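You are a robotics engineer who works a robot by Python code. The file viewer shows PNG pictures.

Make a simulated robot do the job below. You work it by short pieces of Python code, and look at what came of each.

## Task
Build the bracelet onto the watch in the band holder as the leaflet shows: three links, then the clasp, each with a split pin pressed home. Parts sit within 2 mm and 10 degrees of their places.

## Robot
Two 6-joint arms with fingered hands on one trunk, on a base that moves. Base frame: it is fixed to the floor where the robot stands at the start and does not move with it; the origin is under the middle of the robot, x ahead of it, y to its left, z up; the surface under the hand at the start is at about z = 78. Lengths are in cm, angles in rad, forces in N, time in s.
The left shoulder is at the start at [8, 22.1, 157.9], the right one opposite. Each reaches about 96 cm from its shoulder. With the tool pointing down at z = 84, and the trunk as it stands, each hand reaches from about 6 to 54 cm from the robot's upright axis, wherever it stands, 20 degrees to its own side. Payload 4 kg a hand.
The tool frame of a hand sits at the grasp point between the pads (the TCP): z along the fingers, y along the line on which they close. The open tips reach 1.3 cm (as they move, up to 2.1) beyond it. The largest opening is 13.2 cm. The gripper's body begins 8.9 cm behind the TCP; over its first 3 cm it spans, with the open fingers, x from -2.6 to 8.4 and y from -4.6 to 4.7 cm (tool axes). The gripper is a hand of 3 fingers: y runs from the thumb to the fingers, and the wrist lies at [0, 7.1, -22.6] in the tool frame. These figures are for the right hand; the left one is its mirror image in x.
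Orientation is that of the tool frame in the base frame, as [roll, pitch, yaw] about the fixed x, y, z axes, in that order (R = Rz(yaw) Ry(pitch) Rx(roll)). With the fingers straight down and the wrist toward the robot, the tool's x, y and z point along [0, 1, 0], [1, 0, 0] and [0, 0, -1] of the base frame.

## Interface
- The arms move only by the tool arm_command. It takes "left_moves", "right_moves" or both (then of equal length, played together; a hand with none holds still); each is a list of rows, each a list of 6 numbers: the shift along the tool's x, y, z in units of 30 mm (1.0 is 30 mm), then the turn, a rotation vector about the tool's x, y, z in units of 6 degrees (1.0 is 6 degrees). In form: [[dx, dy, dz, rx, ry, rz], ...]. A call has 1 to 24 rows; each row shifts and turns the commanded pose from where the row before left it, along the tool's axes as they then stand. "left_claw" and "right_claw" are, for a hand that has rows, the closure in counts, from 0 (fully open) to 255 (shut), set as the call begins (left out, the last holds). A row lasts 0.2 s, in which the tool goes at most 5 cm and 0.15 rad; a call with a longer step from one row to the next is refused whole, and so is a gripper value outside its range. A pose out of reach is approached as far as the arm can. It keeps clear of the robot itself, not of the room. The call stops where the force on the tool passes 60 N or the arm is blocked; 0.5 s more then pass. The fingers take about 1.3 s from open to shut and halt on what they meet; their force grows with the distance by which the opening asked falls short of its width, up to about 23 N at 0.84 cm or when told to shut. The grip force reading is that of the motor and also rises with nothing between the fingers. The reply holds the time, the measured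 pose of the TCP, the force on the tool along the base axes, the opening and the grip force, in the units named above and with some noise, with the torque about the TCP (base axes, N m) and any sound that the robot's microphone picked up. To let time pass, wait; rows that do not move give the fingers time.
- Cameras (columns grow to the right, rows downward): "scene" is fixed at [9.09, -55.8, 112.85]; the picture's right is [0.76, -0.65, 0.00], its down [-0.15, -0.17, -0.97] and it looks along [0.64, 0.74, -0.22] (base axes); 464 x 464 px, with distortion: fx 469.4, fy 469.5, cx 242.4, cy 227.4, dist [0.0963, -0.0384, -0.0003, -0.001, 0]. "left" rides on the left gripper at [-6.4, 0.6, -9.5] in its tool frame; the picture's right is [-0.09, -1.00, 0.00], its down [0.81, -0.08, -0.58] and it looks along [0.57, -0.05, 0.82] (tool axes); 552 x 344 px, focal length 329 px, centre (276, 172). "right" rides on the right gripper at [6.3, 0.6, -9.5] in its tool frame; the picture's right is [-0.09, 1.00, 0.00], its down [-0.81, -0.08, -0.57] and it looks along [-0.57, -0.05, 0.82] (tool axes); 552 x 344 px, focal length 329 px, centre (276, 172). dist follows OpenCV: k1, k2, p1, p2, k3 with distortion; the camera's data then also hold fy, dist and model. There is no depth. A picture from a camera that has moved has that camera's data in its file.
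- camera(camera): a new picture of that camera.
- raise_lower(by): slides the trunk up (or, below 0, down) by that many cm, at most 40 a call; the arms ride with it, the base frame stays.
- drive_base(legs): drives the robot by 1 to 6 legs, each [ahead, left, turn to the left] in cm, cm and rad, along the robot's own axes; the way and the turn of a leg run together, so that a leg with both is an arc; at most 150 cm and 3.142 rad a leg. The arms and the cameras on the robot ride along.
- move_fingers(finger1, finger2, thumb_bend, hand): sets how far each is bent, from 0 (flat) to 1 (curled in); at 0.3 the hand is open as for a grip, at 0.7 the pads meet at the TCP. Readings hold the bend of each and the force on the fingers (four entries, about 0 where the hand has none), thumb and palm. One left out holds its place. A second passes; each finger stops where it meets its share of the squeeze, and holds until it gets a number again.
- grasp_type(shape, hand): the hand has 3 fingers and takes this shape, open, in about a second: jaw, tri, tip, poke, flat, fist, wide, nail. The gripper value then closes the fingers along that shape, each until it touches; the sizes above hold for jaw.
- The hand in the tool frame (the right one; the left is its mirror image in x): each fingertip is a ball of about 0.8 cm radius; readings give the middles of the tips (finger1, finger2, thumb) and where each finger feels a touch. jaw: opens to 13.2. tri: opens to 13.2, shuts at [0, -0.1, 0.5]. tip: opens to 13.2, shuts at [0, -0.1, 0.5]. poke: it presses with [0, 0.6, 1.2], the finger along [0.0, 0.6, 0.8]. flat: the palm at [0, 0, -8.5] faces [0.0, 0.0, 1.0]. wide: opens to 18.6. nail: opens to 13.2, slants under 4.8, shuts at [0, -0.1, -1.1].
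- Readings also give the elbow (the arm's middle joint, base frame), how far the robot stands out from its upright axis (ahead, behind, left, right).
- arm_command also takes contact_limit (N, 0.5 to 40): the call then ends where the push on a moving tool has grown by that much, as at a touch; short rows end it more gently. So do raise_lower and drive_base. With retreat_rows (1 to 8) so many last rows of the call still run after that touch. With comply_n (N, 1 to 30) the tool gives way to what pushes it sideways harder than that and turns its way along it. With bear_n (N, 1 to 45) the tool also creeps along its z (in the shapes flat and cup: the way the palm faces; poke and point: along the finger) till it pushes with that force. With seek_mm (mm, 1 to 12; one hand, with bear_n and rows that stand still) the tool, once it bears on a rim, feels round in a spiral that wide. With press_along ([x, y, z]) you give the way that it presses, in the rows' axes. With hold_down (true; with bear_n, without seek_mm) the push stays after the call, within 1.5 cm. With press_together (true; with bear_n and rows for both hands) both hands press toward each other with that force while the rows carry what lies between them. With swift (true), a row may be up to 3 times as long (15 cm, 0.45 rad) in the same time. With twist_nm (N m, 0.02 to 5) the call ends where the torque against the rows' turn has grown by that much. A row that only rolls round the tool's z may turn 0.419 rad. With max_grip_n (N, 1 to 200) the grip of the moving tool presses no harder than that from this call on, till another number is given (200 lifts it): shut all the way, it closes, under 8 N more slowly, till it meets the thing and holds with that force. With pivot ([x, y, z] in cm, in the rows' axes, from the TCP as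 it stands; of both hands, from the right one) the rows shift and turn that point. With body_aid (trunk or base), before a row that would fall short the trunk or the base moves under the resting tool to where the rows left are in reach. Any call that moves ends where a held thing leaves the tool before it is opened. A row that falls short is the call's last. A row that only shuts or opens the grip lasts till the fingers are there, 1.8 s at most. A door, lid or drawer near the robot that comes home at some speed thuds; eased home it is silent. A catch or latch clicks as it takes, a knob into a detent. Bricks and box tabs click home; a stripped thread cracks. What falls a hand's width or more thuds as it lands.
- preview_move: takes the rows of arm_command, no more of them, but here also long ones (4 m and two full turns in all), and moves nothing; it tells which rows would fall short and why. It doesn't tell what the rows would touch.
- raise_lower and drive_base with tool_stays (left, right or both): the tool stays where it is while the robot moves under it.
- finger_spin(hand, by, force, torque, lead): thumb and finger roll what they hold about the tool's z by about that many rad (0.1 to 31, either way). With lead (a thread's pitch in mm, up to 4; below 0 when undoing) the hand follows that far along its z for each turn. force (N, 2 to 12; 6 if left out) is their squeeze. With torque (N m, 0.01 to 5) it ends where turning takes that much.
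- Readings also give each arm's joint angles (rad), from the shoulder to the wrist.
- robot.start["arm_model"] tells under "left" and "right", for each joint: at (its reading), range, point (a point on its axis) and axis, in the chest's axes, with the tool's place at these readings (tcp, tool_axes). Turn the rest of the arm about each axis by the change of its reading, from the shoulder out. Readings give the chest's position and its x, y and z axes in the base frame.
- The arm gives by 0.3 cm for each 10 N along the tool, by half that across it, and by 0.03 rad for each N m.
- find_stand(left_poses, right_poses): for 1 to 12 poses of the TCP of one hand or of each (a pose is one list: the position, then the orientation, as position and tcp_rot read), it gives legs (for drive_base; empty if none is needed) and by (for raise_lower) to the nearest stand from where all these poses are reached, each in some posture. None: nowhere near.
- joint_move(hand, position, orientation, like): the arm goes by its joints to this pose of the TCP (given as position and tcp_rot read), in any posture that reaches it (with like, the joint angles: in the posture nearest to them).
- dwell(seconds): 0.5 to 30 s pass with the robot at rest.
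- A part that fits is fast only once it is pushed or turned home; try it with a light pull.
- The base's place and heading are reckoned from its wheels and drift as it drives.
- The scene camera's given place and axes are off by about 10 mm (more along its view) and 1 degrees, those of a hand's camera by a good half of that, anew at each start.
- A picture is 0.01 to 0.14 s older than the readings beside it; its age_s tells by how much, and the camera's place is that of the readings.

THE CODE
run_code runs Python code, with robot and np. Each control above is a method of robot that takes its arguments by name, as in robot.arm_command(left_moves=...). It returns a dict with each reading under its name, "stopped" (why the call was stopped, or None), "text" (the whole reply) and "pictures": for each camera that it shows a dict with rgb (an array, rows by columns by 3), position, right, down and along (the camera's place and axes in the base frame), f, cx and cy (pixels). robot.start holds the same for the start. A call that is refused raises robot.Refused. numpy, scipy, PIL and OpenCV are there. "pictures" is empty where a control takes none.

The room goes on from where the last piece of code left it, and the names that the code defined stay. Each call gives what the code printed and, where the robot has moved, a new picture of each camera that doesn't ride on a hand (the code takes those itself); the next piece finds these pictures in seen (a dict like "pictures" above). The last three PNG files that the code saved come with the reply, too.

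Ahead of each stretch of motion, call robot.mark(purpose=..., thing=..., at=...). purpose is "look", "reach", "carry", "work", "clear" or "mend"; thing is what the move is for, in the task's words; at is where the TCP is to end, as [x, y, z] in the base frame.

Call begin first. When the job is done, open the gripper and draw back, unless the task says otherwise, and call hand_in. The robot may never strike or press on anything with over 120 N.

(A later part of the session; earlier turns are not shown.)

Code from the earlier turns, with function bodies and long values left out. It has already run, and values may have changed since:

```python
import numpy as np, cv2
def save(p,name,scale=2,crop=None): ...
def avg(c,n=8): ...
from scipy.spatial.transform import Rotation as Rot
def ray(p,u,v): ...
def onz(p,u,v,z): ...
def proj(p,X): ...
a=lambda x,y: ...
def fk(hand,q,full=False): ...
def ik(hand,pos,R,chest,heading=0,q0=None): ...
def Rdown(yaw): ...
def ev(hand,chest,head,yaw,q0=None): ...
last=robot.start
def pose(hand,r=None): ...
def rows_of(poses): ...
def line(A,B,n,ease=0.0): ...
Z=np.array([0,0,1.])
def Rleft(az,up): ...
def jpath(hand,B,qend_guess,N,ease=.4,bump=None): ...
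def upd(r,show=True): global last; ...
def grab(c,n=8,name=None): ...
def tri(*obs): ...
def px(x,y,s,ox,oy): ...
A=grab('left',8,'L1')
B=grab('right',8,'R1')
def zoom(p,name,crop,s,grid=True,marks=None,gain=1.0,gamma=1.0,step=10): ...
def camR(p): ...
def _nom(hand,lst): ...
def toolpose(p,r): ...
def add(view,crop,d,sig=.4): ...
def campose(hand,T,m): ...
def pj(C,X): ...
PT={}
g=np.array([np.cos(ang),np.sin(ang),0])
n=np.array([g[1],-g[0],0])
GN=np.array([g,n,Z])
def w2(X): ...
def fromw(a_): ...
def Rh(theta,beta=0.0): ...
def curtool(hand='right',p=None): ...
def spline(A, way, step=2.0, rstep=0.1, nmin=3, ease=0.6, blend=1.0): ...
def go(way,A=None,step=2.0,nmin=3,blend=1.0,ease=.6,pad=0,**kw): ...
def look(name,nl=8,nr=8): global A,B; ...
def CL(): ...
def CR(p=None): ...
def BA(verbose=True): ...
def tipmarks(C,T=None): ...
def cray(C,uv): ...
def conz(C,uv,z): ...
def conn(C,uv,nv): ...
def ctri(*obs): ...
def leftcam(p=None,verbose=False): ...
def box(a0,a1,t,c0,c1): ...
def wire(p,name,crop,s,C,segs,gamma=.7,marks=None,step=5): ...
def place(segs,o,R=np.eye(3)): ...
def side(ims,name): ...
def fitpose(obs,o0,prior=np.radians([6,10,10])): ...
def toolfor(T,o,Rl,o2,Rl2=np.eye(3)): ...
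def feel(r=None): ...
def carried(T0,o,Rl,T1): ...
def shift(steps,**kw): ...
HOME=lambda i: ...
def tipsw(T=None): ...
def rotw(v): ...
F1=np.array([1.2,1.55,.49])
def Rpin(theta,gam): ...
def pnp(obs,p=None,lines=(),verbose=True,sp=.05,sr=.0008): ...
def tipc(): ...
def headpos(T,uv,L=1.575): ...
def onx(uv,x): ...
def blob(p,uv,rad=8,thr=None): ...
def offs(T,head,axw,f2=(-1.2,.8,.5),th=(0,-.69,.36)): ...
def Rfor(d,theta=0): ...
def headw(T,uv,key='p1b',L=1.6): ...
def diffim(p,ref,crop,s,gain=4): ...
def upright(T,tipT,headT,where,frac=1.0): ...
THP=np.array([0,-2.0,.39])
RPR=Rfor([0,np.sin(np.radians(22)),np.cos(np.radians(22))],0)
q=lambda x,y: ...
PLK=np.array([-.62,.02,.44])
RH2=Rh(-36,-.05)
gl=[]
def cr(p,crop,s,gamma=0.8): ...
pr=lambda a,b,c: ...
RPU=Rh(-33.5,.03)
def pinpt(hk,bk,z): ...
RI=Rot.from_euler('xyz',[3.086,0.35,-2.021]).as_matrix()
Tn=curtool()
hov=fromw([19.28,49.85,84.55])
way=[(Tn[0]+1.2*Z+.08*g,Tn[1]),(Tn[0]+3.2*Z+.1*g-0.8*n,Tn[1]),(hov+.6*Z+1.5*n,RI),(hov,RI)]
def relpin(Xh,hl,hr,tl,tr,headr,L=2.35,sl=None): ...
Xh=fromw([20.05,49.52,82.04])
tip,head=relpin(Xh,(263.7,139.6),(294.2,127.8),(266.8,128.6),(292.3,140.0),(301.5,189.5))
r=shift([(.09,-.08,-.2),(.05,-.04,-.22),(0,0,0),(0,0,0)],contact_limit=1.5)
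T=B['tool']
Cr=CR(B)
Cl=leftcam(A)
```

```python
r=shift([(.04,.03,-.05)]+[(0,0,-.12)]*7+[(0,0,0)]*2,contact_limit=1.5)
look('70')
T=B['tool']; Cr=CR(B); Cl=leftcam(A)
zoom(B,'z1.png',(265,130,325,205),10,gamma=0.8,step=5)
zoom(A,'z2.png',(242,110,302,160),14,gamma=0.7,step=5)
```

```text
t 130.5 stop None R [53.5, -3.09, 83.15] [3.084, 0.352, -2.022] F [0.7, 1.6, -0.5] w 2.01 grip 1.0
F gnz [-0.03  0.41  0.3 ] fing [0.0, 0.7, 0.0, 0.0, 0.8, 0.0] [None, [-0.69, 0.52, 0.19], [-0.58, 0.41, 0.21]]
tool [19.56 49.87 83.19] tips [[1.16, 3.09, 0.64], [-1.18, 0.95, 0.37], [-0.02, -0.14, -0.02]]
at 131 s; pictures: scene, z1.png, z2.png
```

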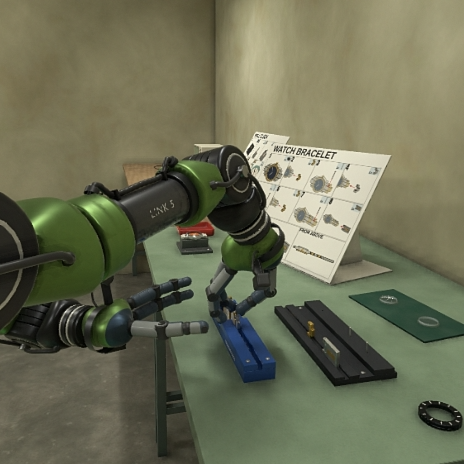

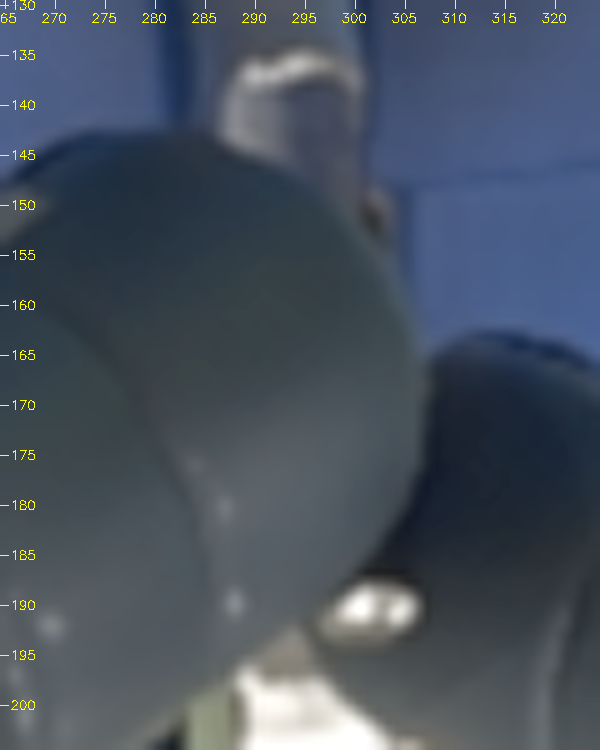

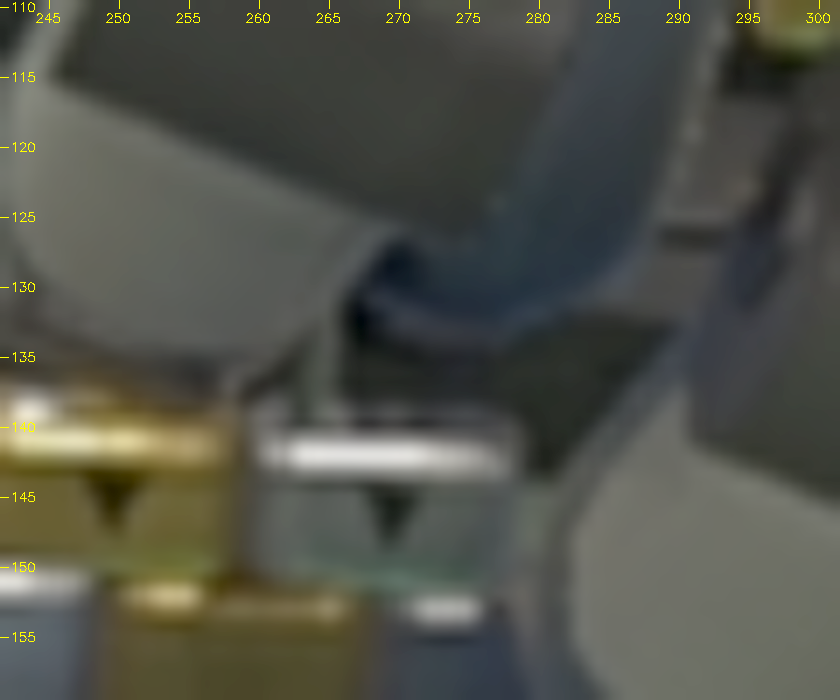

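```python
robot.mark(purpose='clear',thing='split pin (second)',at=[float(x) for x in curtool()[0]+1.7*Z])
r=robot.move_fingers(hand='right',finger2=.66,thumb_bend=.68); upd(r); feel(r)
look('71')
T=B['tool']; Cr=CR(B); Cl=leftcam(A)
zoom(B,'z1.png',(265,130,325,215),10,gamma=0.8,step=5)
zoom(A,'z2.png',(232,100,302,160),12,gamma=0.7,step=5)
```

```text
t 131.4 stop None R [53.5, -3.09, 83.13] [3.084, 0.352, -2.022] F [0.0, 0.8, 0.8] w 3.11 grip 0.0
F gnz [-0.16  0.02  0.19] fing [0.0, 0.0, 0.0, 0.0, 0.1, 0.0] None
tool [19.56 49.87 83.17] tips [[1.16, 3.09, 0.64], [-1.19, 1.47, 0.5], [0.01, -1.41, 0.51]]
at 131 s; pictures: scene, z1.png, z2.png
```

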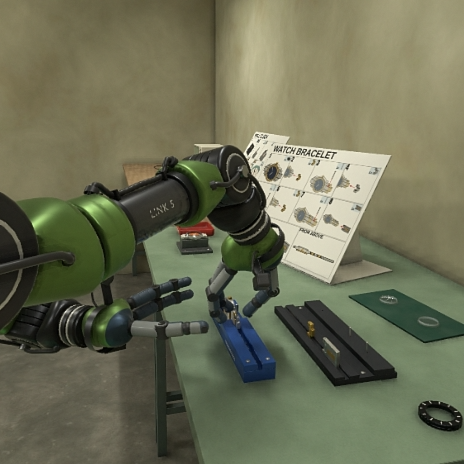

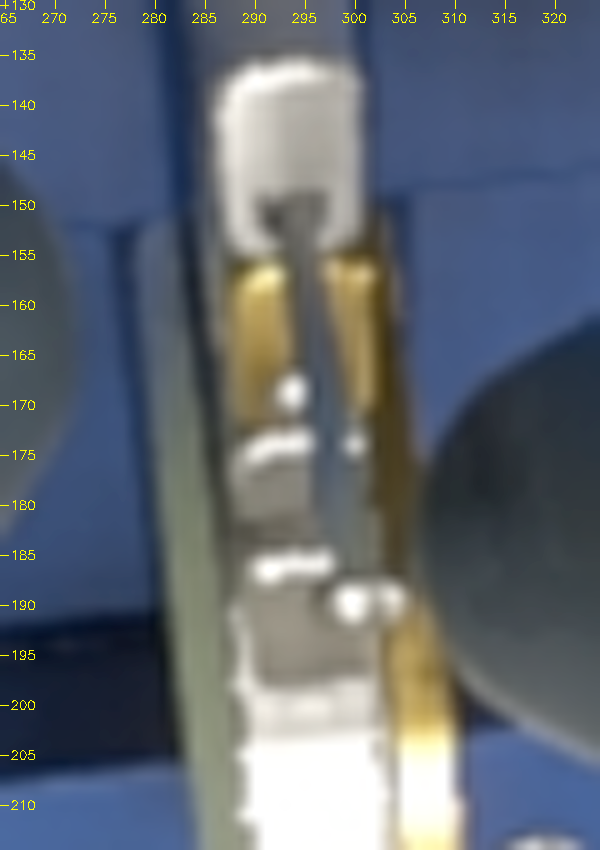

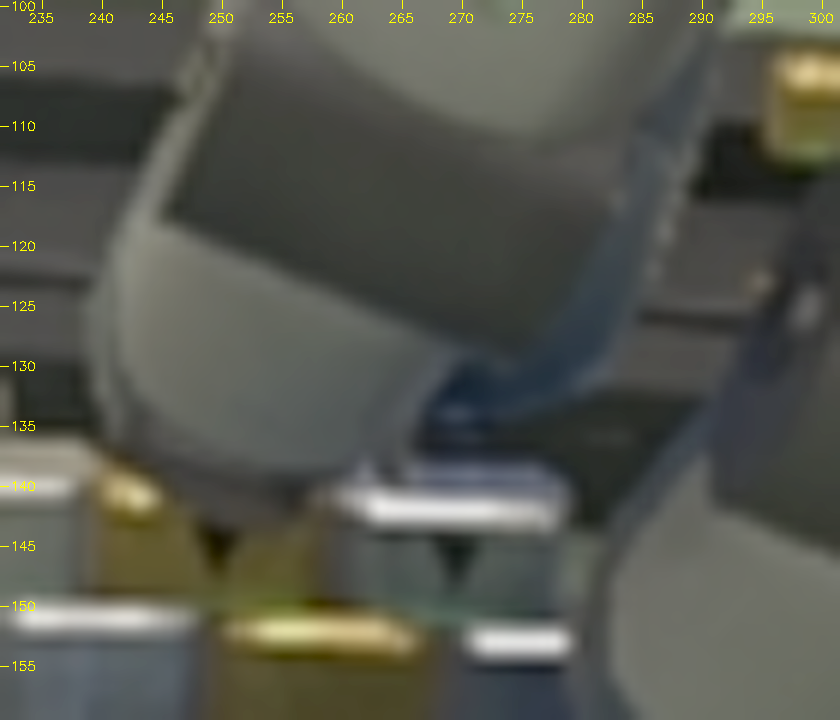

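```python
Xh=conz(Cr,(293.9,151.2),82.04); print('hole (reading frame)',w2(Xh))
for zz in [83.65,83.74,83.85]:
    print(np.round(w2(conz(Cr,(300.7,190),zz))-w2(Xh),2))
Hd=np.array([Xh[0],Xh[1],83.74])
Hd=fromw([(w2(Xh)[0]+20.05)/2,(w2(Xh)[1]+49.5)/2,83.74])
Tn=curtool()
Ppr=Hd+(85.25-83.74)*Z-RPR@np.array(THP)
print(w2(Ppr))
robot.mark(purpose='reach',thing='split pin (second), to press it',at=[float(x) for x in Ppr])
r=go([(Tn[0]+1.8*Z,Tn[1]),(Ppr,RPR)],A=Tn,step=1.0,blend=0.5,pad=2,right_claw=210)
look('72')
T=B['tool']; Cr=CR(B); Cl=leftcam(A)
print(tipsw())
print(pj(Cl,Hd),pj(Cr,Hd),pj(Cr,Xh))
zoom(B,'z1.png',(190,60,330,220),6,gamma=0.8,marks=tipmarks(Cr))
zoom(A,'z2.png',(222,70,312,160),10,gamma=0.7,step=5,marks=tipmarks(Cl))
```

```text
hole (reading frame) [20.15997608 49.47899644 82.04      ]
[ 0.23 -0.05  1.61]
[ 0.08 -0.04  1.7 ]
[-0.1  -0.03  1.81]
[20.10498804 47.48903394 84.86238852]
t 133.7 stop None R [51.5, -1.7, 84.81] [-2.751, 0.006, -2.009] F [0.4, -0.1, 0.4] w 2.14 grip 0.0
tool [20.03 47.51 84.84] tips [[1.2, 1.98, 0.56], [-1.19, 2.01, 0.5], [0.01, -1.98, 0.51]]
[[18.84242471 45.88150448 83.56052691]
 [21.23242725 45.84624791 83.61749029]
 [20.00066204 49.53217936 85.11977646]]
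[265.22511626 112.24725585] [249.2746433  146.29463268] [266.77237679 127.49594316]
at 134 s; pictures: scene, z1.png, z2.png
```

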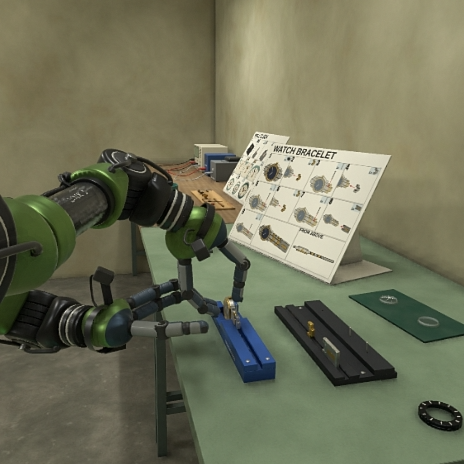

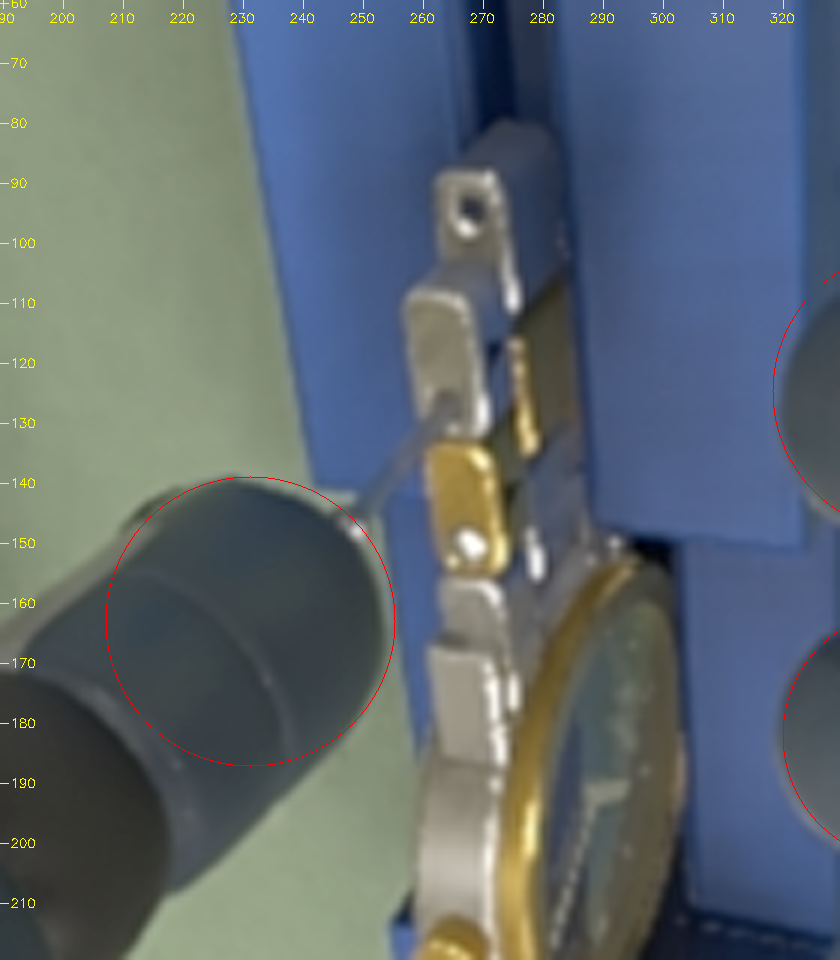

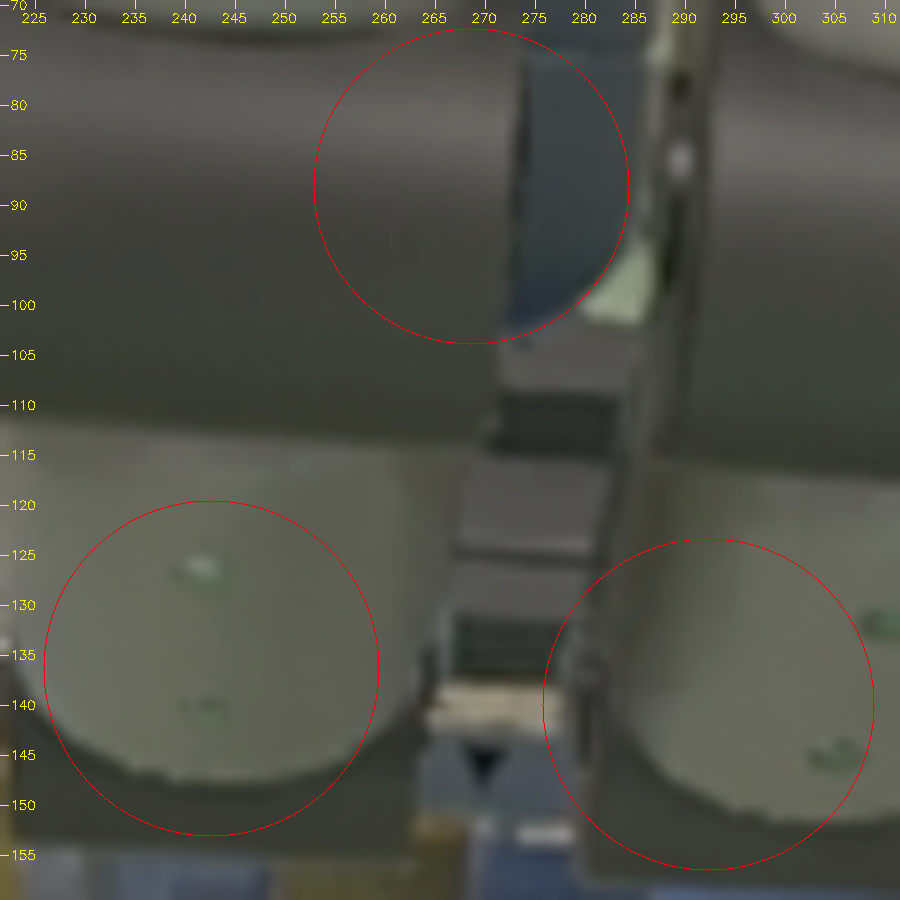

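```python
hd=conz(Cr,(248.5,147),83.74); d=w2(hd)-tipsw()[2]; print(w2(hd),d)
robot.mark(purpose='work',thing='split pin (second)',at=[float(x) for x in T[0]-2.7*Z])
r=shift([(d[0]*.9,d[1],-.25),(0,0,-.25)]+[(0,0,-.25)]*7+[(0,0,-.15)]*4+[(0,0,0)],contact_limit=10)
print(r['text'][:200]); print([l for l in r['text'].split('\n') if 'heard' in l or 'sound' in l])
look('73',nl=2)
T=B['tool']; Cr=CR(B); print(tipsw())
zoom(B,'z1.png',(190,100,330,240),6,gamma=0.8)
```

```text
[20.14342542 49.52984336 83.74      ] [ 0.14276338 -0.00233601 -1.37977646]
t 136.7 stop None R [51.63, -1.41, 82.35] [-2.745, 0.008, -2.01] F [-0.2, -0.1, 7.0] w 2.31 grip 0.0
['heard: snap']
F gnz [-0.17 -0.14  7.  ] fing [0.0, 0.0, 0.1, 0.1, 6.6, 0.0] [None, None, [0.05, -1.81, 1.05]]
clock: 136.7
left_position: [46.71, 0.31, 84.22]
left_tcp_rot: [0.011, 1.433, -0.438]
left_ft_force: [0.0, 0.3, 0.5]
left_wrist_torque: [-0.01, 0.0, 0.02]
left_width: 13.22
left_grip_force: 0.1
left_s
['heard: snap']
tool [20.33 47.57 82.32] tips [[1.2, 1.98, 0.56], [-1.19, 2.01, 0.5], [-0.08, -2.08, 0.34]]
[[19.14817244 45.95224406 81.03592502]
 [21.53814778 45.92080685 81.09617115]
 [20.38628205 49.62428541 82.81176198]]
at 137 s; pictures: scene, z1.png
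```

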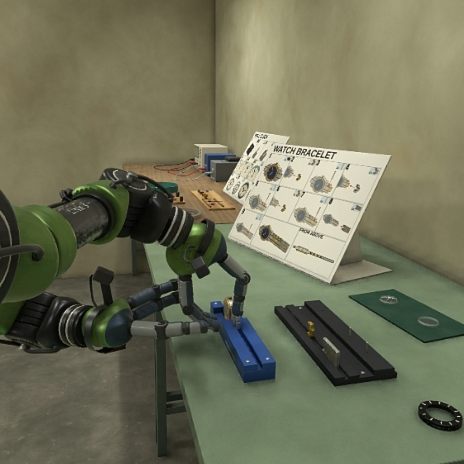

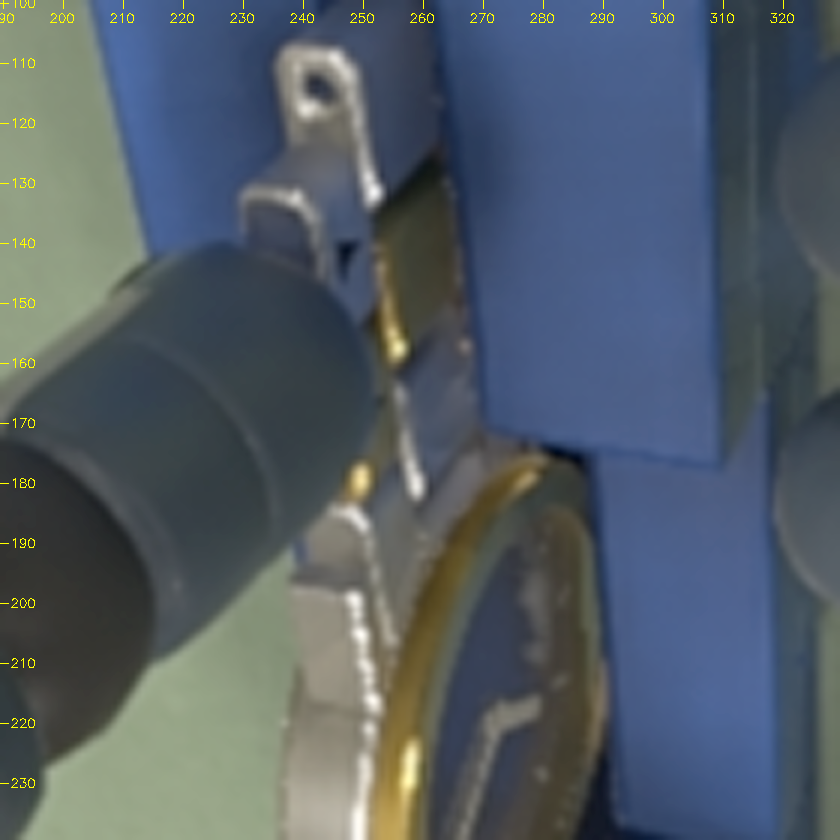

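```python
PT['L3c']=fromw([16.66,60.477,81.24]); PT['L3t']=fromw([15.46,60.47,80.58])
Tn=curtool(); Tc=(Tn[0]-0.3*Z,Tn[1])
for th in (-30,-28,-26):
    RL3=Rh(th,-.05)
    grip=fromw([16.66-.28,60.48,81.24-.27])-RL3@np.array(PLK)
    hov=grip+1.6*Z
    Rm=Rot.from_matrix(Tn[1])*Rot.from_rotvec(.45*(Rot.from_matrix(Tn[1]).inv()*Rot.from_matrix(RL3)).as_rotvec())
    way=[(Tn[0]+1.6*Z,Tn[1]),(Tn[0]+3.3*Z+2.5*n-.6*g,Rm.as_matrix()),(hov+1.2*Z-1.5*n,RL3),(hov,RL3)]
    poses=spline(Tc,way,step=1.8,blend=0.6)
    rows=[list(map(float,x)) for x in rows_of(poses)]
    dn=[list(map(float,x)) for x in rows_of([(hov,RL3),(grip,RL3)])]
    pv=robot.preview_move(right_moves=rows+dn); print(th,len(rows),pv['text'][:300])
print(np.round([w2(p[0]) for p in poses],2))
```

```text
-30 14 every row is in reach
right fingertips at the last pose, as now bent (base frame): [[59.8, -12.5, 80.9], [59.6, -10.1, 80.9], [63.8, -10.9, 80.8]]
-28 13 every row is in reach
right fingertips at the last pose, as now bent (base frame): [[59.8, -12.4, 80.9], [59.6, -10.0, 80.9], [63.8, -11.0, 80.8]]
-26 13 every row is in reach
right fingertips at the last pose, as now bent (base frame): [[59.7, -12.4, 80.9], [59.6, -10.0, 80.9], [63.8, -11.1, 80.8]]
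[[20.33 47.57 82.02]
 [20.33 47.57 82.71]
 [20.31 47.63 83.7 ]
 [20.11 48.47 84.54]
 [19.83 49.64 85.32]
 [19.31 51.06 85.47]
 [18.67 52.57 85.24]
 [18.03 54.1  85.01]
 [17.39 55.61 84.77]
 [16.79 57.04 84.55]
 [16.24 58.34 84.35]
 [15.86 59.46 84.03]
 [15.84 60.25 83.44]
 [15.84 60.79 83.01]]
at 137 s; pictures: scene
```

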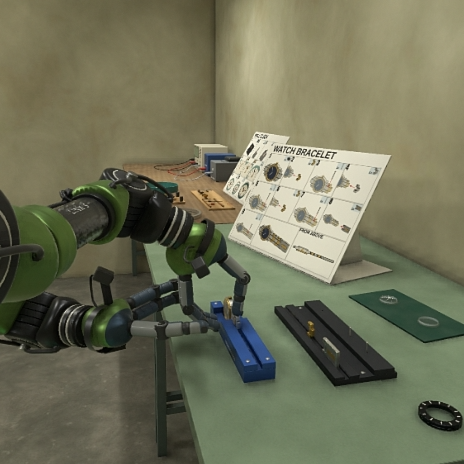

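```python
print(robot.start['arm_model']['right'][-1] if isinstance(robot.start['arm_model']['right'],list) else '')
for th in (-30,-28,-26):
    R_=Rh(th,-.05); p_=fromw([16.66-.28,60.48,81.24-.27])-R_@np.array(PLK)
    try: print(th,ik('right',p_,R_,np.array(last['chest position']),0,np.array([-0.3,0.3,0,1.3,-.1,-1,-2.8])))
    except Exception as e: print('ERR',e)
th=-28
RL3=Rh(th,-.05)
grip=fromw([16.66-.28,60.48,81.24-.27])-RL3@np.array(PLK)
hov=grip+1.6*Z
Rm=Rot.from_matrix(Tn[1])*Rot.from_rotvec(.45*(Rot.from_matrix(Tn[1]).inv()*Rot.from_matrix(RL3)).as_rotvec())
way=[(Tn[0]+1.6*Z,Tn[1]),(Tn[0]+3.3*Z+2.5*n-.6*g,Rm.as_matrix()),(hov+1.2*Z-1.5*n,RL3),(hov,RL3)]
robot.mark(purpose='reach',thing='second gold link',at=[float(x) for x in grip])
r=go(way,A=Tc,step=1.8,blend=0.6,pad=2)
look('74')
T=B['tool']; Cr=CR(B); Cl=leftcam(A)
for k in ['L3c','L3t','p3','p3b','p2b','p1b']:
    print(k, np.round(pj(Cr,PT[k]),1))
print(last['right_joint angles'])
zoom(B,'z1.png',(100,0,400,250),3,gamma=0.8)
zoom(A,'z2.png',(225,120,300,175),12,gamma=0.7,step=5)
```

```text
-30 (array([-0.21262695,  0.31195159,  0.        ,  1.29848073, -0.08724341, -0.97137656, -2.99498466]), np.float64(8.651543825093901e-13), np.float64(0.006985343552901924))
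-28 (array([-0.21680104,  0.3121759 ,  0.        ,  1.2981615 , -0.11535964, -0.97527255, -2.94799488]), np.float64(5.319345558907079e-13), np.float64(0.05397512273014282))
-26 (array([-0.22096502,  0.31264133,  0.        ,  1.29749416, -0.14314014, -0.98014603, -2.90128916]), np.float64(1.607840774468727e-13), np.float64(0.10068084321325843))
t 139.8 stop None R [61.7, -11.1, 82.94] [3.08, -0.002, -1.51] F [0.1, -0.2, 0.4] w 2.27 grip 0.1
tool [15.78 60.64 82.87] tips [[1.2, 1.98, 0.56], [-1.19, 2.01, 0.5], [-0.08, -2.08, 0.34]]
L3c [277.2 162.9]
L3t [288.2 130.5]
p3 [157.2  36.8]
p3b [160.8  20.4]
p2b [137.8 140.2]
p1b [119.2 220.6]
[-0.22, 0.295, 0.0, 1.377, -0.11, -1.042, -2.958]
at 140 s; pictures: scene, z1.png, z2.png
```

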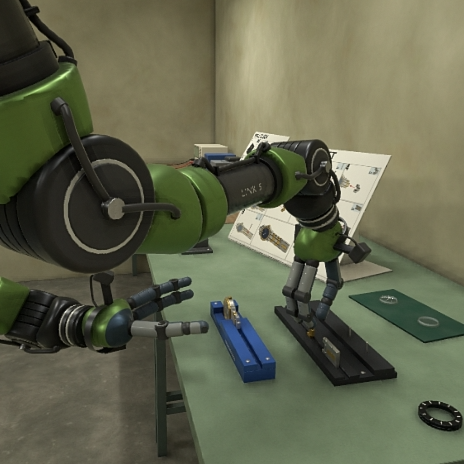

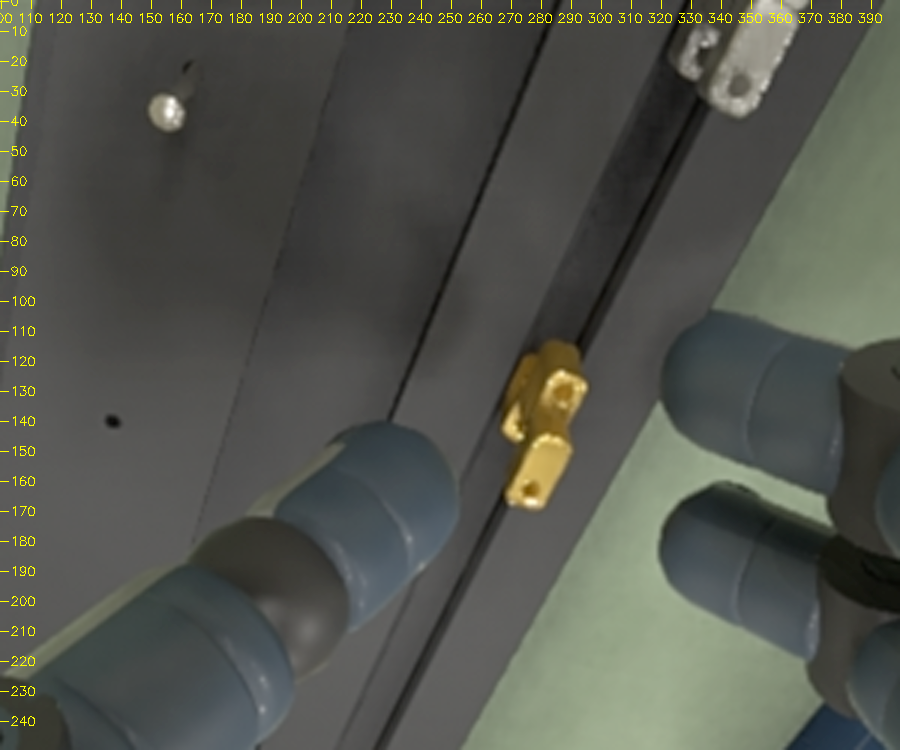

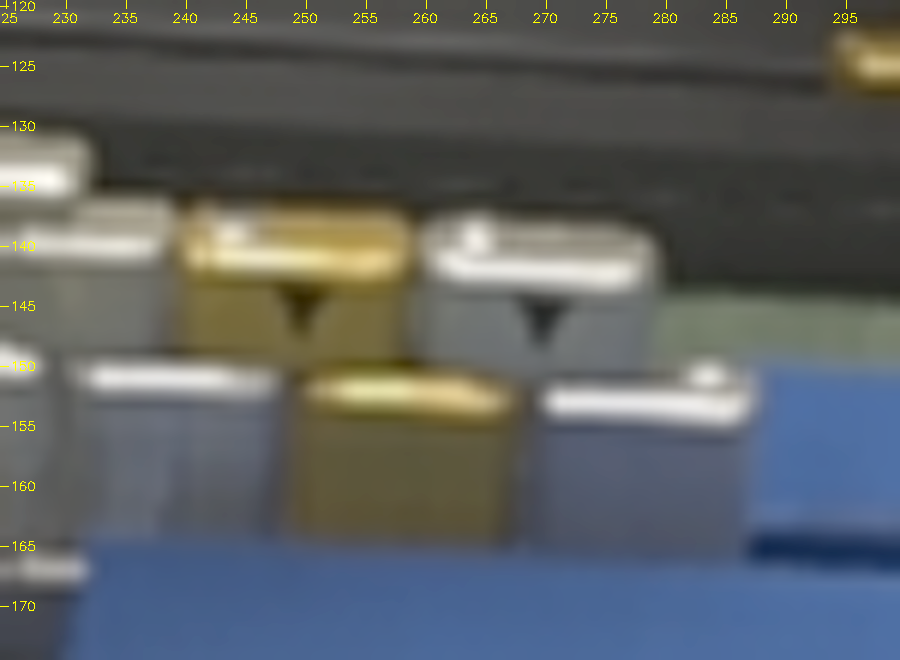

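```python
pnp([('L3c',(276.7,162.5)),('L3t',(287.5,130.0)),('p3',(155.3,37.0)),('p2b',(137.2,140.1))])
T=B['tool']; Cr=CR(B)
print(w2(T[0]),'clasp hole',w2(conz(Cr,(345.7,27.7),81.24)),'p3b',w2(conz(Cr,(162.5,22.3),79.62)))
PT['CLc']=conz(Cr,(345.7,27.7),81.24)
d=w2(grip)-w2(T[0]); print(d)
r=shift([(d[0]*.6,d[1]*.6,d[2]*.25),(d[0]*.4,d[1]*.4,d[2]*.35),(0,0,d[2]*.25),(0,0,d[2]*.15),(0,0,0),(0,0,0)],right_claw=225,max_grip_n=10,contact_limit=3)
look('75',nl=1)
Cr=CR(B)
for k in ['L3c','L3t','p3','p2b','CLc']:
    print(k, np.round(pj(Cr,PT[k]),1))
zoom(B,'z1.png',(110,0,400,250),3,gamma=0.8)
zoom(B,'z2.png',(270,135,320,200),13,gamma=0.8,step=5)
```

```text
pnp shift [-0.004 -0.035 -0.003] res px [-0.3  0.2 -0.1  0.4  0.6 -0.4 -0.3 -0. ]
[15.77469928 60.60559856 82.8705707 ] clasp hole [11.1482022  60.45383534 81.24      ] p3b [13.63483028 66.03281576 79.62      ]
[ 0.07757498  0.20252744 -1.46212017]
t 141.2 stop None R [61.97, -10.93, 81.42] [3.083, -0.002, -1.511] F [-0.4, 0.2, -1.2] w 1.42 grip 0.1
F gnz [-0.1   0.01  0.05] fing [0.1, 0.1, 0.1, 0.1, 0.0, 0.1] None
tool [16.01 60.88 81.42] tips [[1.2, 1.65, 0.46], [-1.21, 1.57, 0.54], [0.02, -1.53, 0.37]]
L3c [288.5 181.6]
L3t [300.7 146. ]
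p3 [155.7  44.5]
p2b [135.1 155.3]
CLc [370.8  34.4]
at 141 s; pictures: scene, z1.png, z2.png
```

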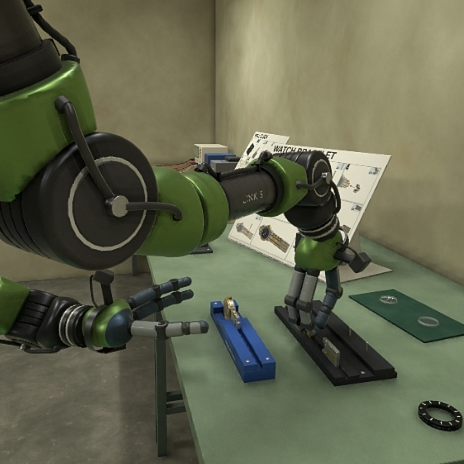

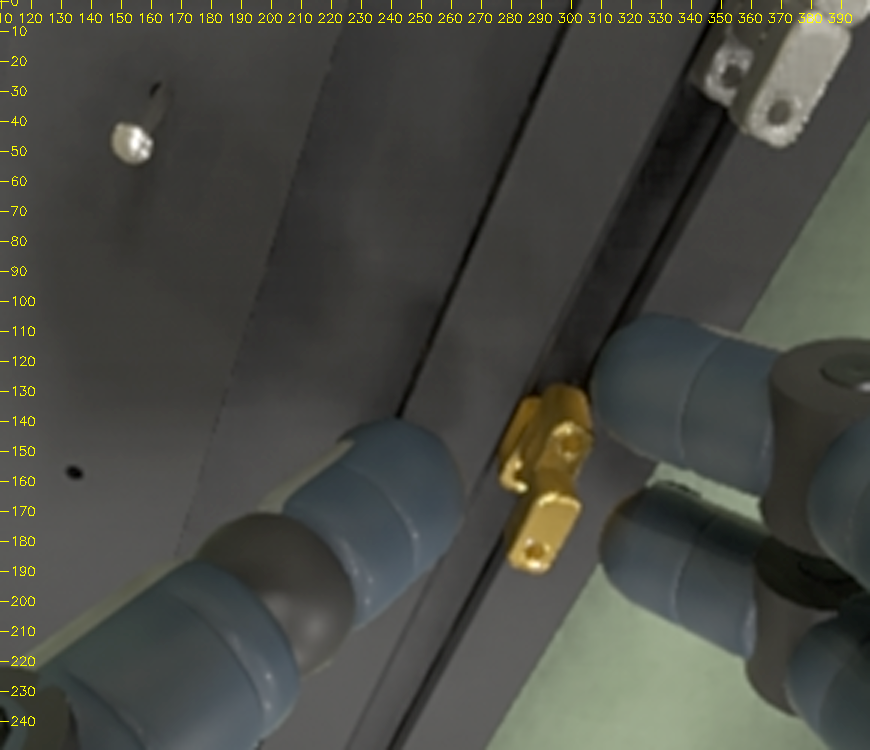

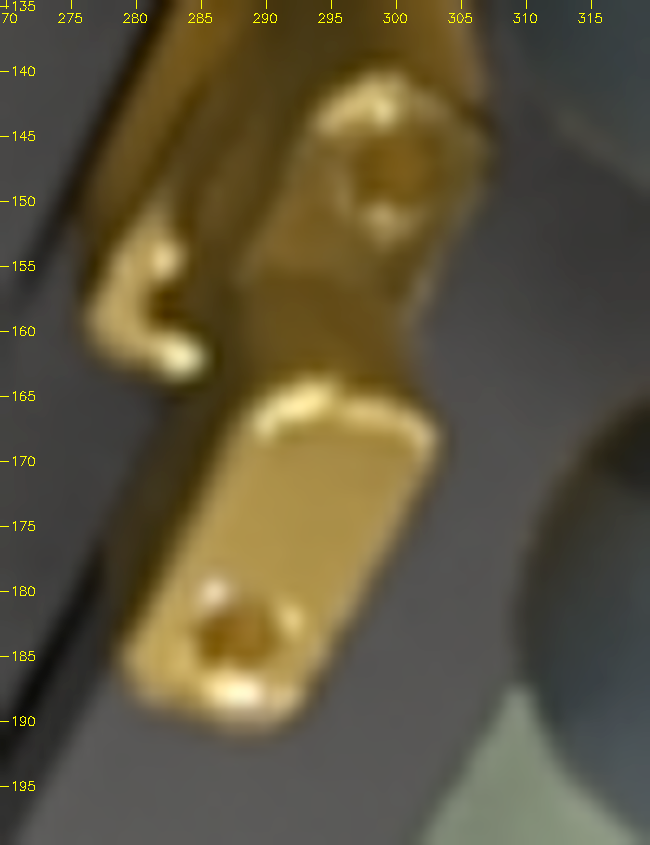

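```python
pnp([('L3c',(288.1,183.2)),('L3t',(300.0,147.5)),('p3',(153.5,47.2)),('p2b',(134.3,157.0)),('CLc',(369.3,36.6))])
Tg=(B['tool'][0].copy(),B['tool'][1].copy()); P75=B; C75=CR(B); print(w2(Tg[0]), w2(Tg[0]+Tg[1]@np.array(PLK)))
r=robot.arm_command(right_moves=[[0]*6]*4,right_claw=255,max_grip_n=10); upd(r); feel(r)
look('76',nl=1)
zoom(B,'z2.png',(270,150,320,200),14,gamma=0.8,step=5)
```

```text
pnp shift [-0.06  -0.016 -0.041] res px [-0.6  0.1 -0.3  0.3  0.6 -0.4 -0.2  0.1  0.2 -0.1]
[15.95350788 60.86799588 81.38126446] [16.47807726 60.5353691  80.9424178 ]
t 142.6 stop None R [61.99, -11.06, 81.34] [3.083, 0.0, -1.511] F [-0.5, 0.1, 0.1] w 0.0 grip 9.8
F gnz [ 0.18 -0.29 -0.06] fing [0.0, 6.4, 0.1, 0.1, 7.1, 0.0] [None, [-0.86, 0.25, 0.46], [-0.24, -0.09, 0.3]]
tool [15.95 60.96 81.31] tips [[1.2, 0.21, 0.33], [-1.2, 0.79, 0.55], [0.03, -0.56, 0.29]]
at 143 s; pictures: scene, z2.png
```

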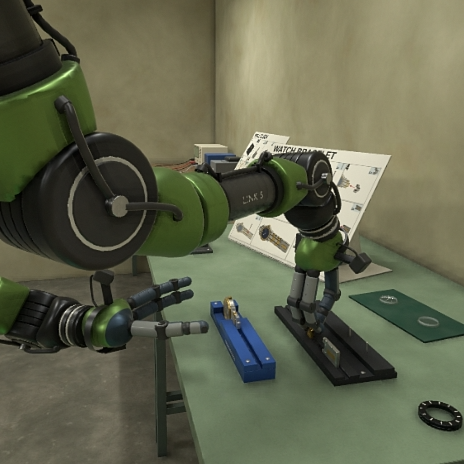

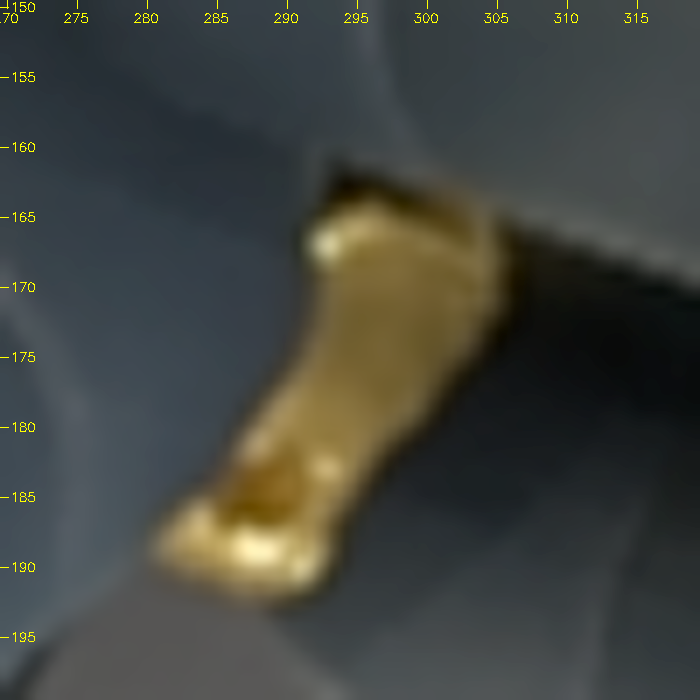

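```python
Tn=curtool()
hov=fromw([17.12,49.96,83.3])
robot.mark(purpose='carry',thing='second gold link',at=[float(x) for x in hov-1.15*Z])
r=go([(Tn[0]+2.9*Z,Tn[1]),(hov+0.9*Z,RH2),(hov,RH2)],A=Tn,step=1.6,pad=2,blend=0.6)
feel(r)
look('77')
T=B['tool']; Cr=CR(B); Cl=leftcam(A)
wire(B,'z1.png',(190,0,420,260),4,Cr,gl,step=10)
zoom(B,'z2.png',(270,150,320,200),14,gamma=0.8,step=5)
zoom(A,'z3.png',(275,120,340,175),14,gamma=0.6,step=5)
print(last['right_joint angles'])
```

```text
t 145.6 stop None R [52.45, -5.62, 83.31] [3.097, 0.003, -1.375] F [0.1, 0.0, -0.1] w 0.0 grip 9.9
F gnz [ 0.04  0.   -0.35] fing [0.0, 7.1, 0.0, 0.0, 8.5, 0.1] [None, [-0.82, 0.2, 0.5], [-0.31, -0.23, 0.43]]
tool [16.9  49.97 83.29] tips [[1.11, 0.17, 0.37], [-1.23, 0.69, 0.48], [-0.02, -0.7, 0.26]]
[-0.38, 0.086, 0.0, 1.662, -0.124, -1.103, -2.937]
at 146 s; pictures: scene, z1.png, z2.png, z3.png
```

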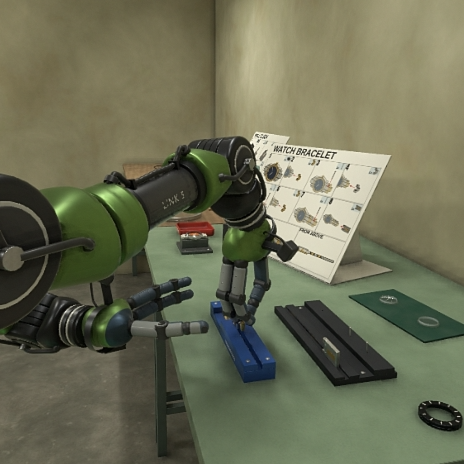

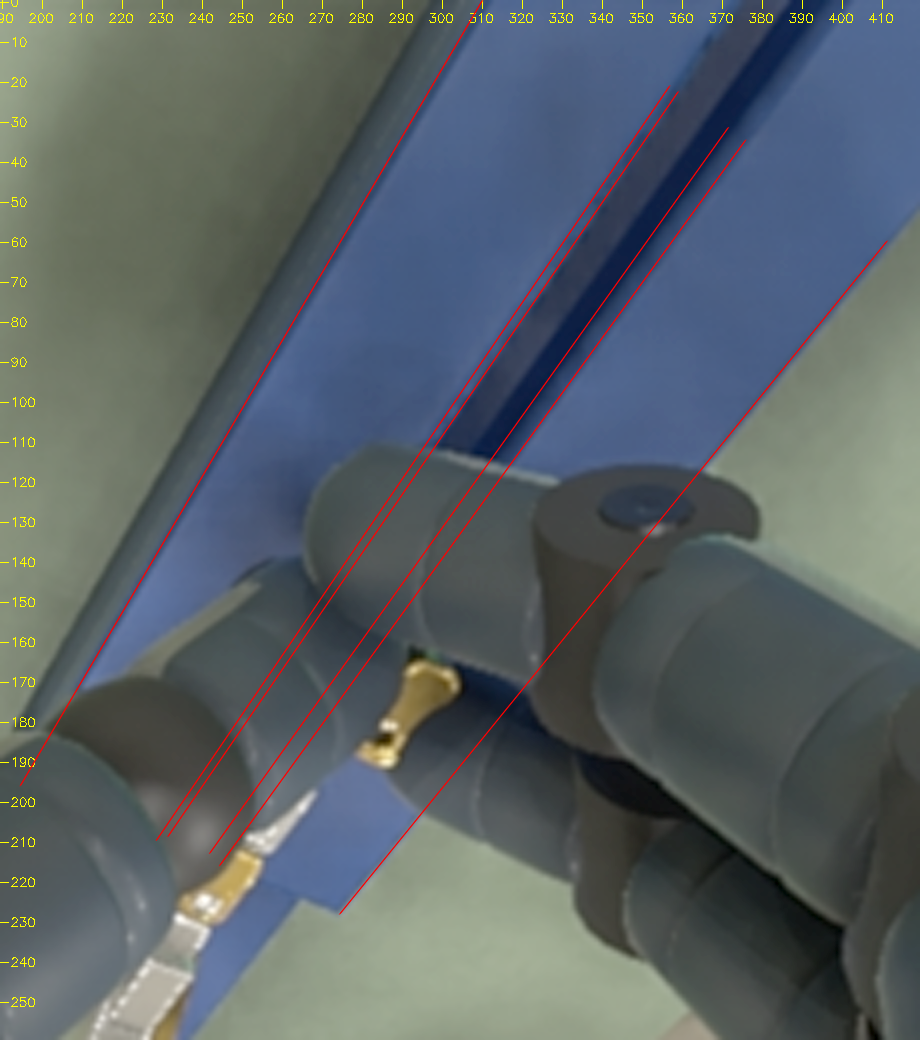

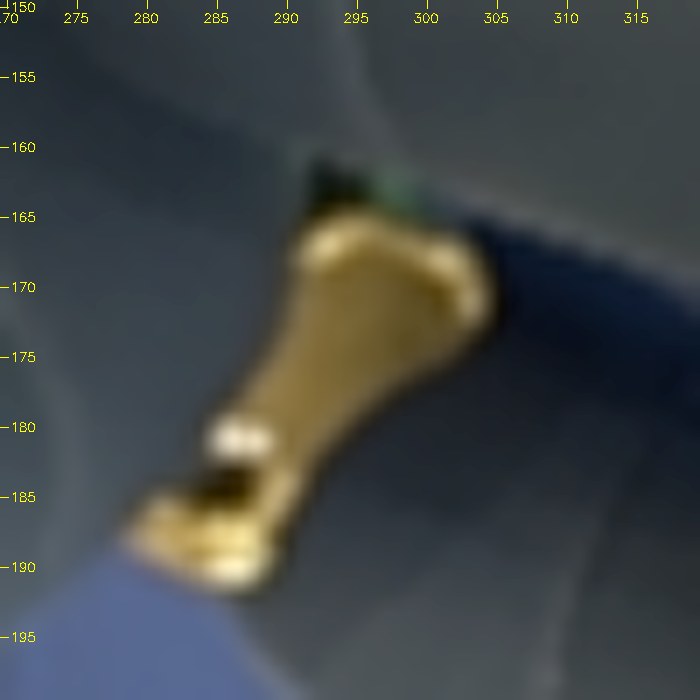

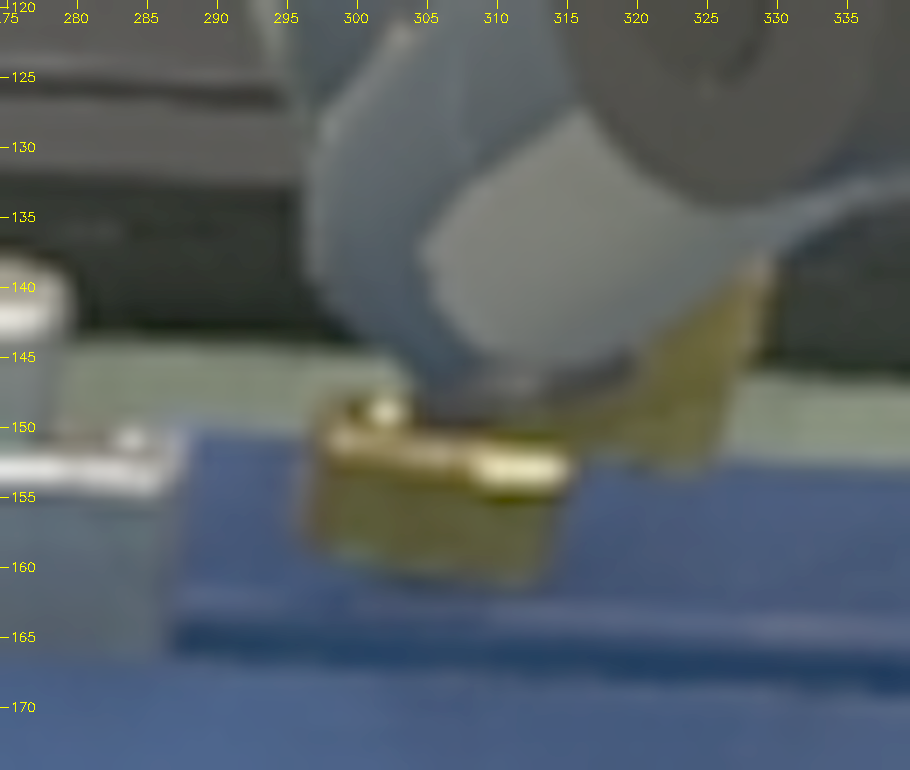

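```python
r=shift([(.04,-.1,-.1),(.02,-.06,-.1),(0,0,-.1),(0,0,-.15),(0,0,-.2),(0,0,-.2),(0,0,-.2),(0,0,-.1),(0,0,0),(0,0,0)],contact_limit=2.5)
look('78')
T=B['tool']; Cl=leftcam(A); Cr=CR(B)
zoom(A,'z3.png',(265,120,345,180),11,gamma=0.6,step=5)
wire(B,'z1.png',(190,0,420,260),4,Cr,gl,step=10)
```

```text
t 147.9 stop None R [52.34, -5.43, 82.42] [3.097, 0.003, -1.375] F [-0.2, -0.3, -0.1] w 0.0 grip 9.7
F gnz [-0.1   0.03  0.62] fing [0.1, 7.4, 0.1, 0.0, 9.6, 0.0] [None, [-0.82, 0.22, 0.52], [-0.24, -0.19, 0.39]]
tool [17.   49.82 82.37] tips [[1.18, 0.07, 0.35], [-1.23, 0.69, 0.48], [0.03, -0.7, 0.39]]
at 148 s; pictures: scene, z3.png, z1.png
```

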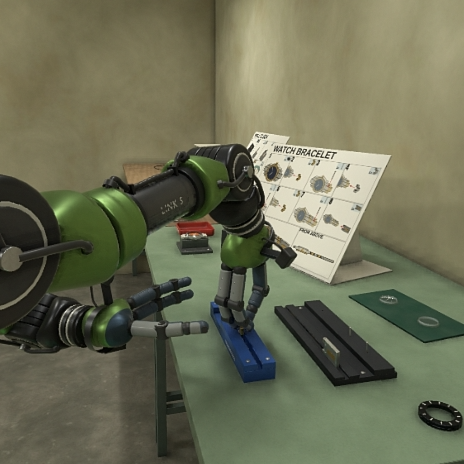

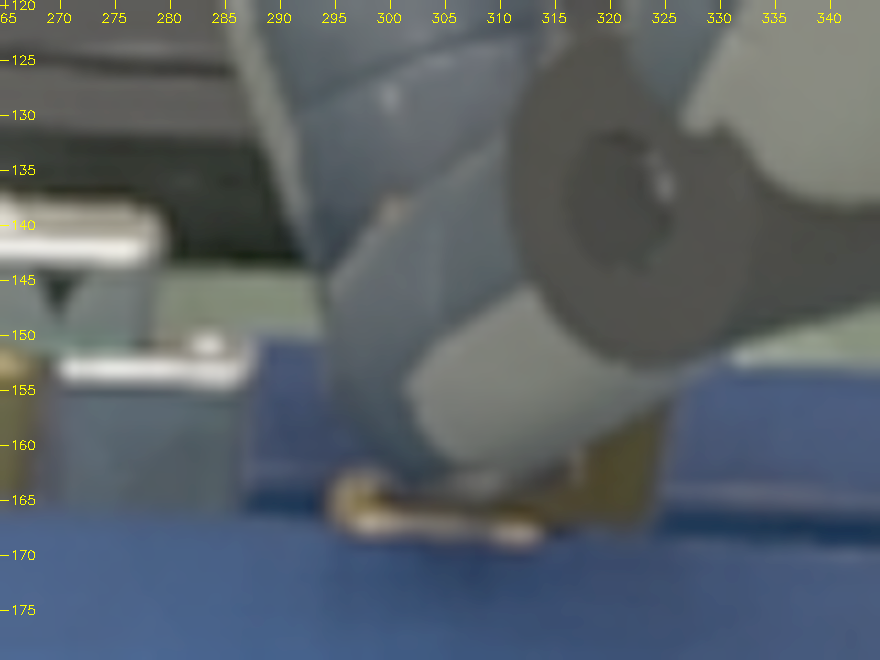

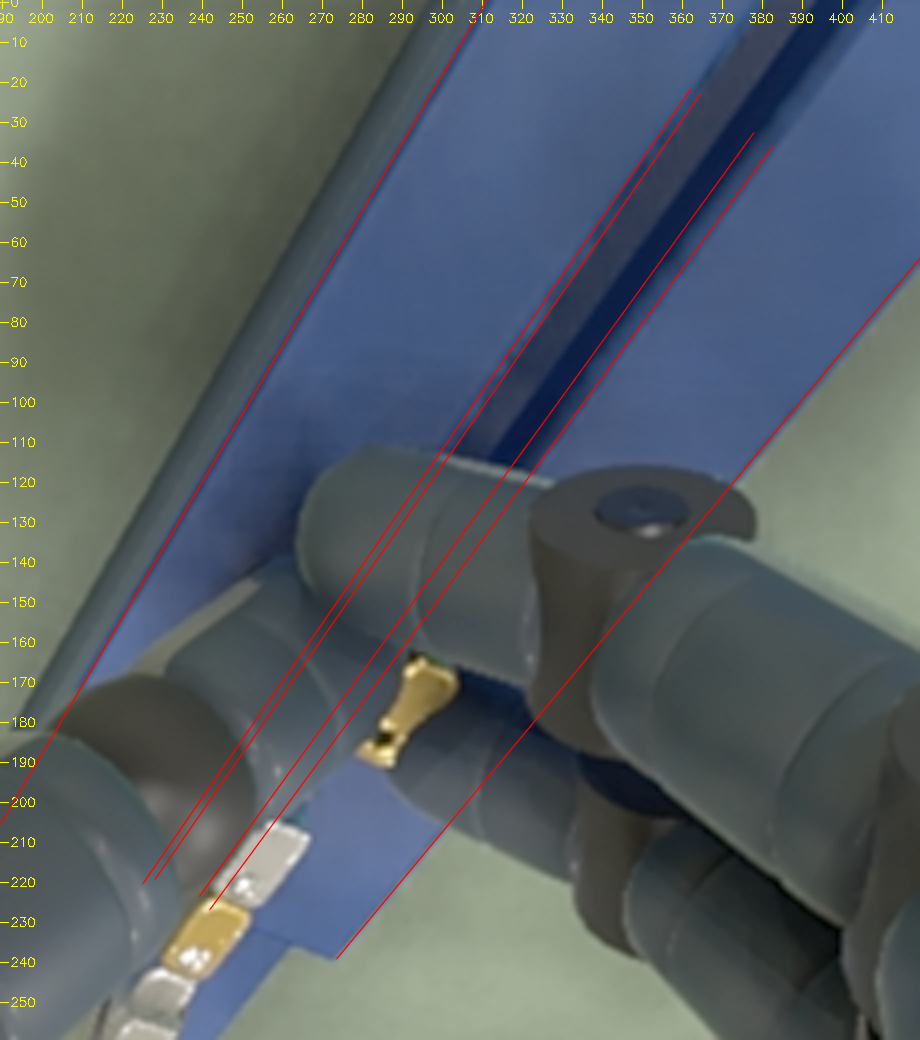

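```python
r=shift([(0,0,-.1),(0,0,-.08),(0,0,0)],contact_limit=2.5)
Tn=curtool()
Ppush=fromw([15.28,49.49,81.66])-RPU@np.array(F1)
print(w2(Ppush), w2(Tn[0]))
robot.mark(purpose='work',thing='second gold link',at=[float(x) for x in fromw(w2(Ppush)+np.array([1.4,0,0]))])
poses=line(Tn,(Ppush,RPU),3)
rows=[[0]*6]*2+[list(map(float,x)) for x in rows_of(list(poses))]+[[0]*6]
r=robot.arm_command(right_moves=rows,right_claw=225,contact_limit=4); upd(r); feel(r)
look('79')
T=B['tool']; Cl=leftcam(A); Cr=CR(B)
print(tipsw())
zoom(A,'z3.png',(265,120,365,185),9,gamma=0.6,step=5)
zoom(B,'z1.png',(220,100,360,240),6,gamma=.8)
```

```text
t 148.6 stop None R [52.21, -5.36, 82.28] [3.097, 0.003, -1.375] F [2.0, -0.6, 0.3] w 0.0 grip 9.5
F gnz [0.29 2.07 0.3 ] fing [0.0, 7.3, 0.1, 0.1, 10.2, 0.1] [None, [-0.86, 0.22, 0.54], [-0.19, -0.13, 0.36]]
[17.12766811 50.10736077 82.19627254] [17.025979   49.72394396 82.23428383]
t 150.9 stop None R [52.59, -5.42, 82.05] [-3.12, 0.001, -1.416] F [0.1, 0.9, 0.8] w 1.56 grip 0.0
F gnz [ 0.86 -0.29  0.8 ] fing [0.0, 0.4, 0.0, 0.0, 0.1, 0.0] None
tool [17.1  50.11 82.04] tips [[1.25, 1.63, 0.48], [-1.26, 1.63, 0.6], [0.0, -1.62, 0.46]]
[[15.16642312 49.45834735 81.52085837]
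 [17.25735278 48.06951065 81.40404312]
 [18.00712734 51.47030648 81.60928895]]
at 151 s; pictures: scene, z3.png, z1.png
```

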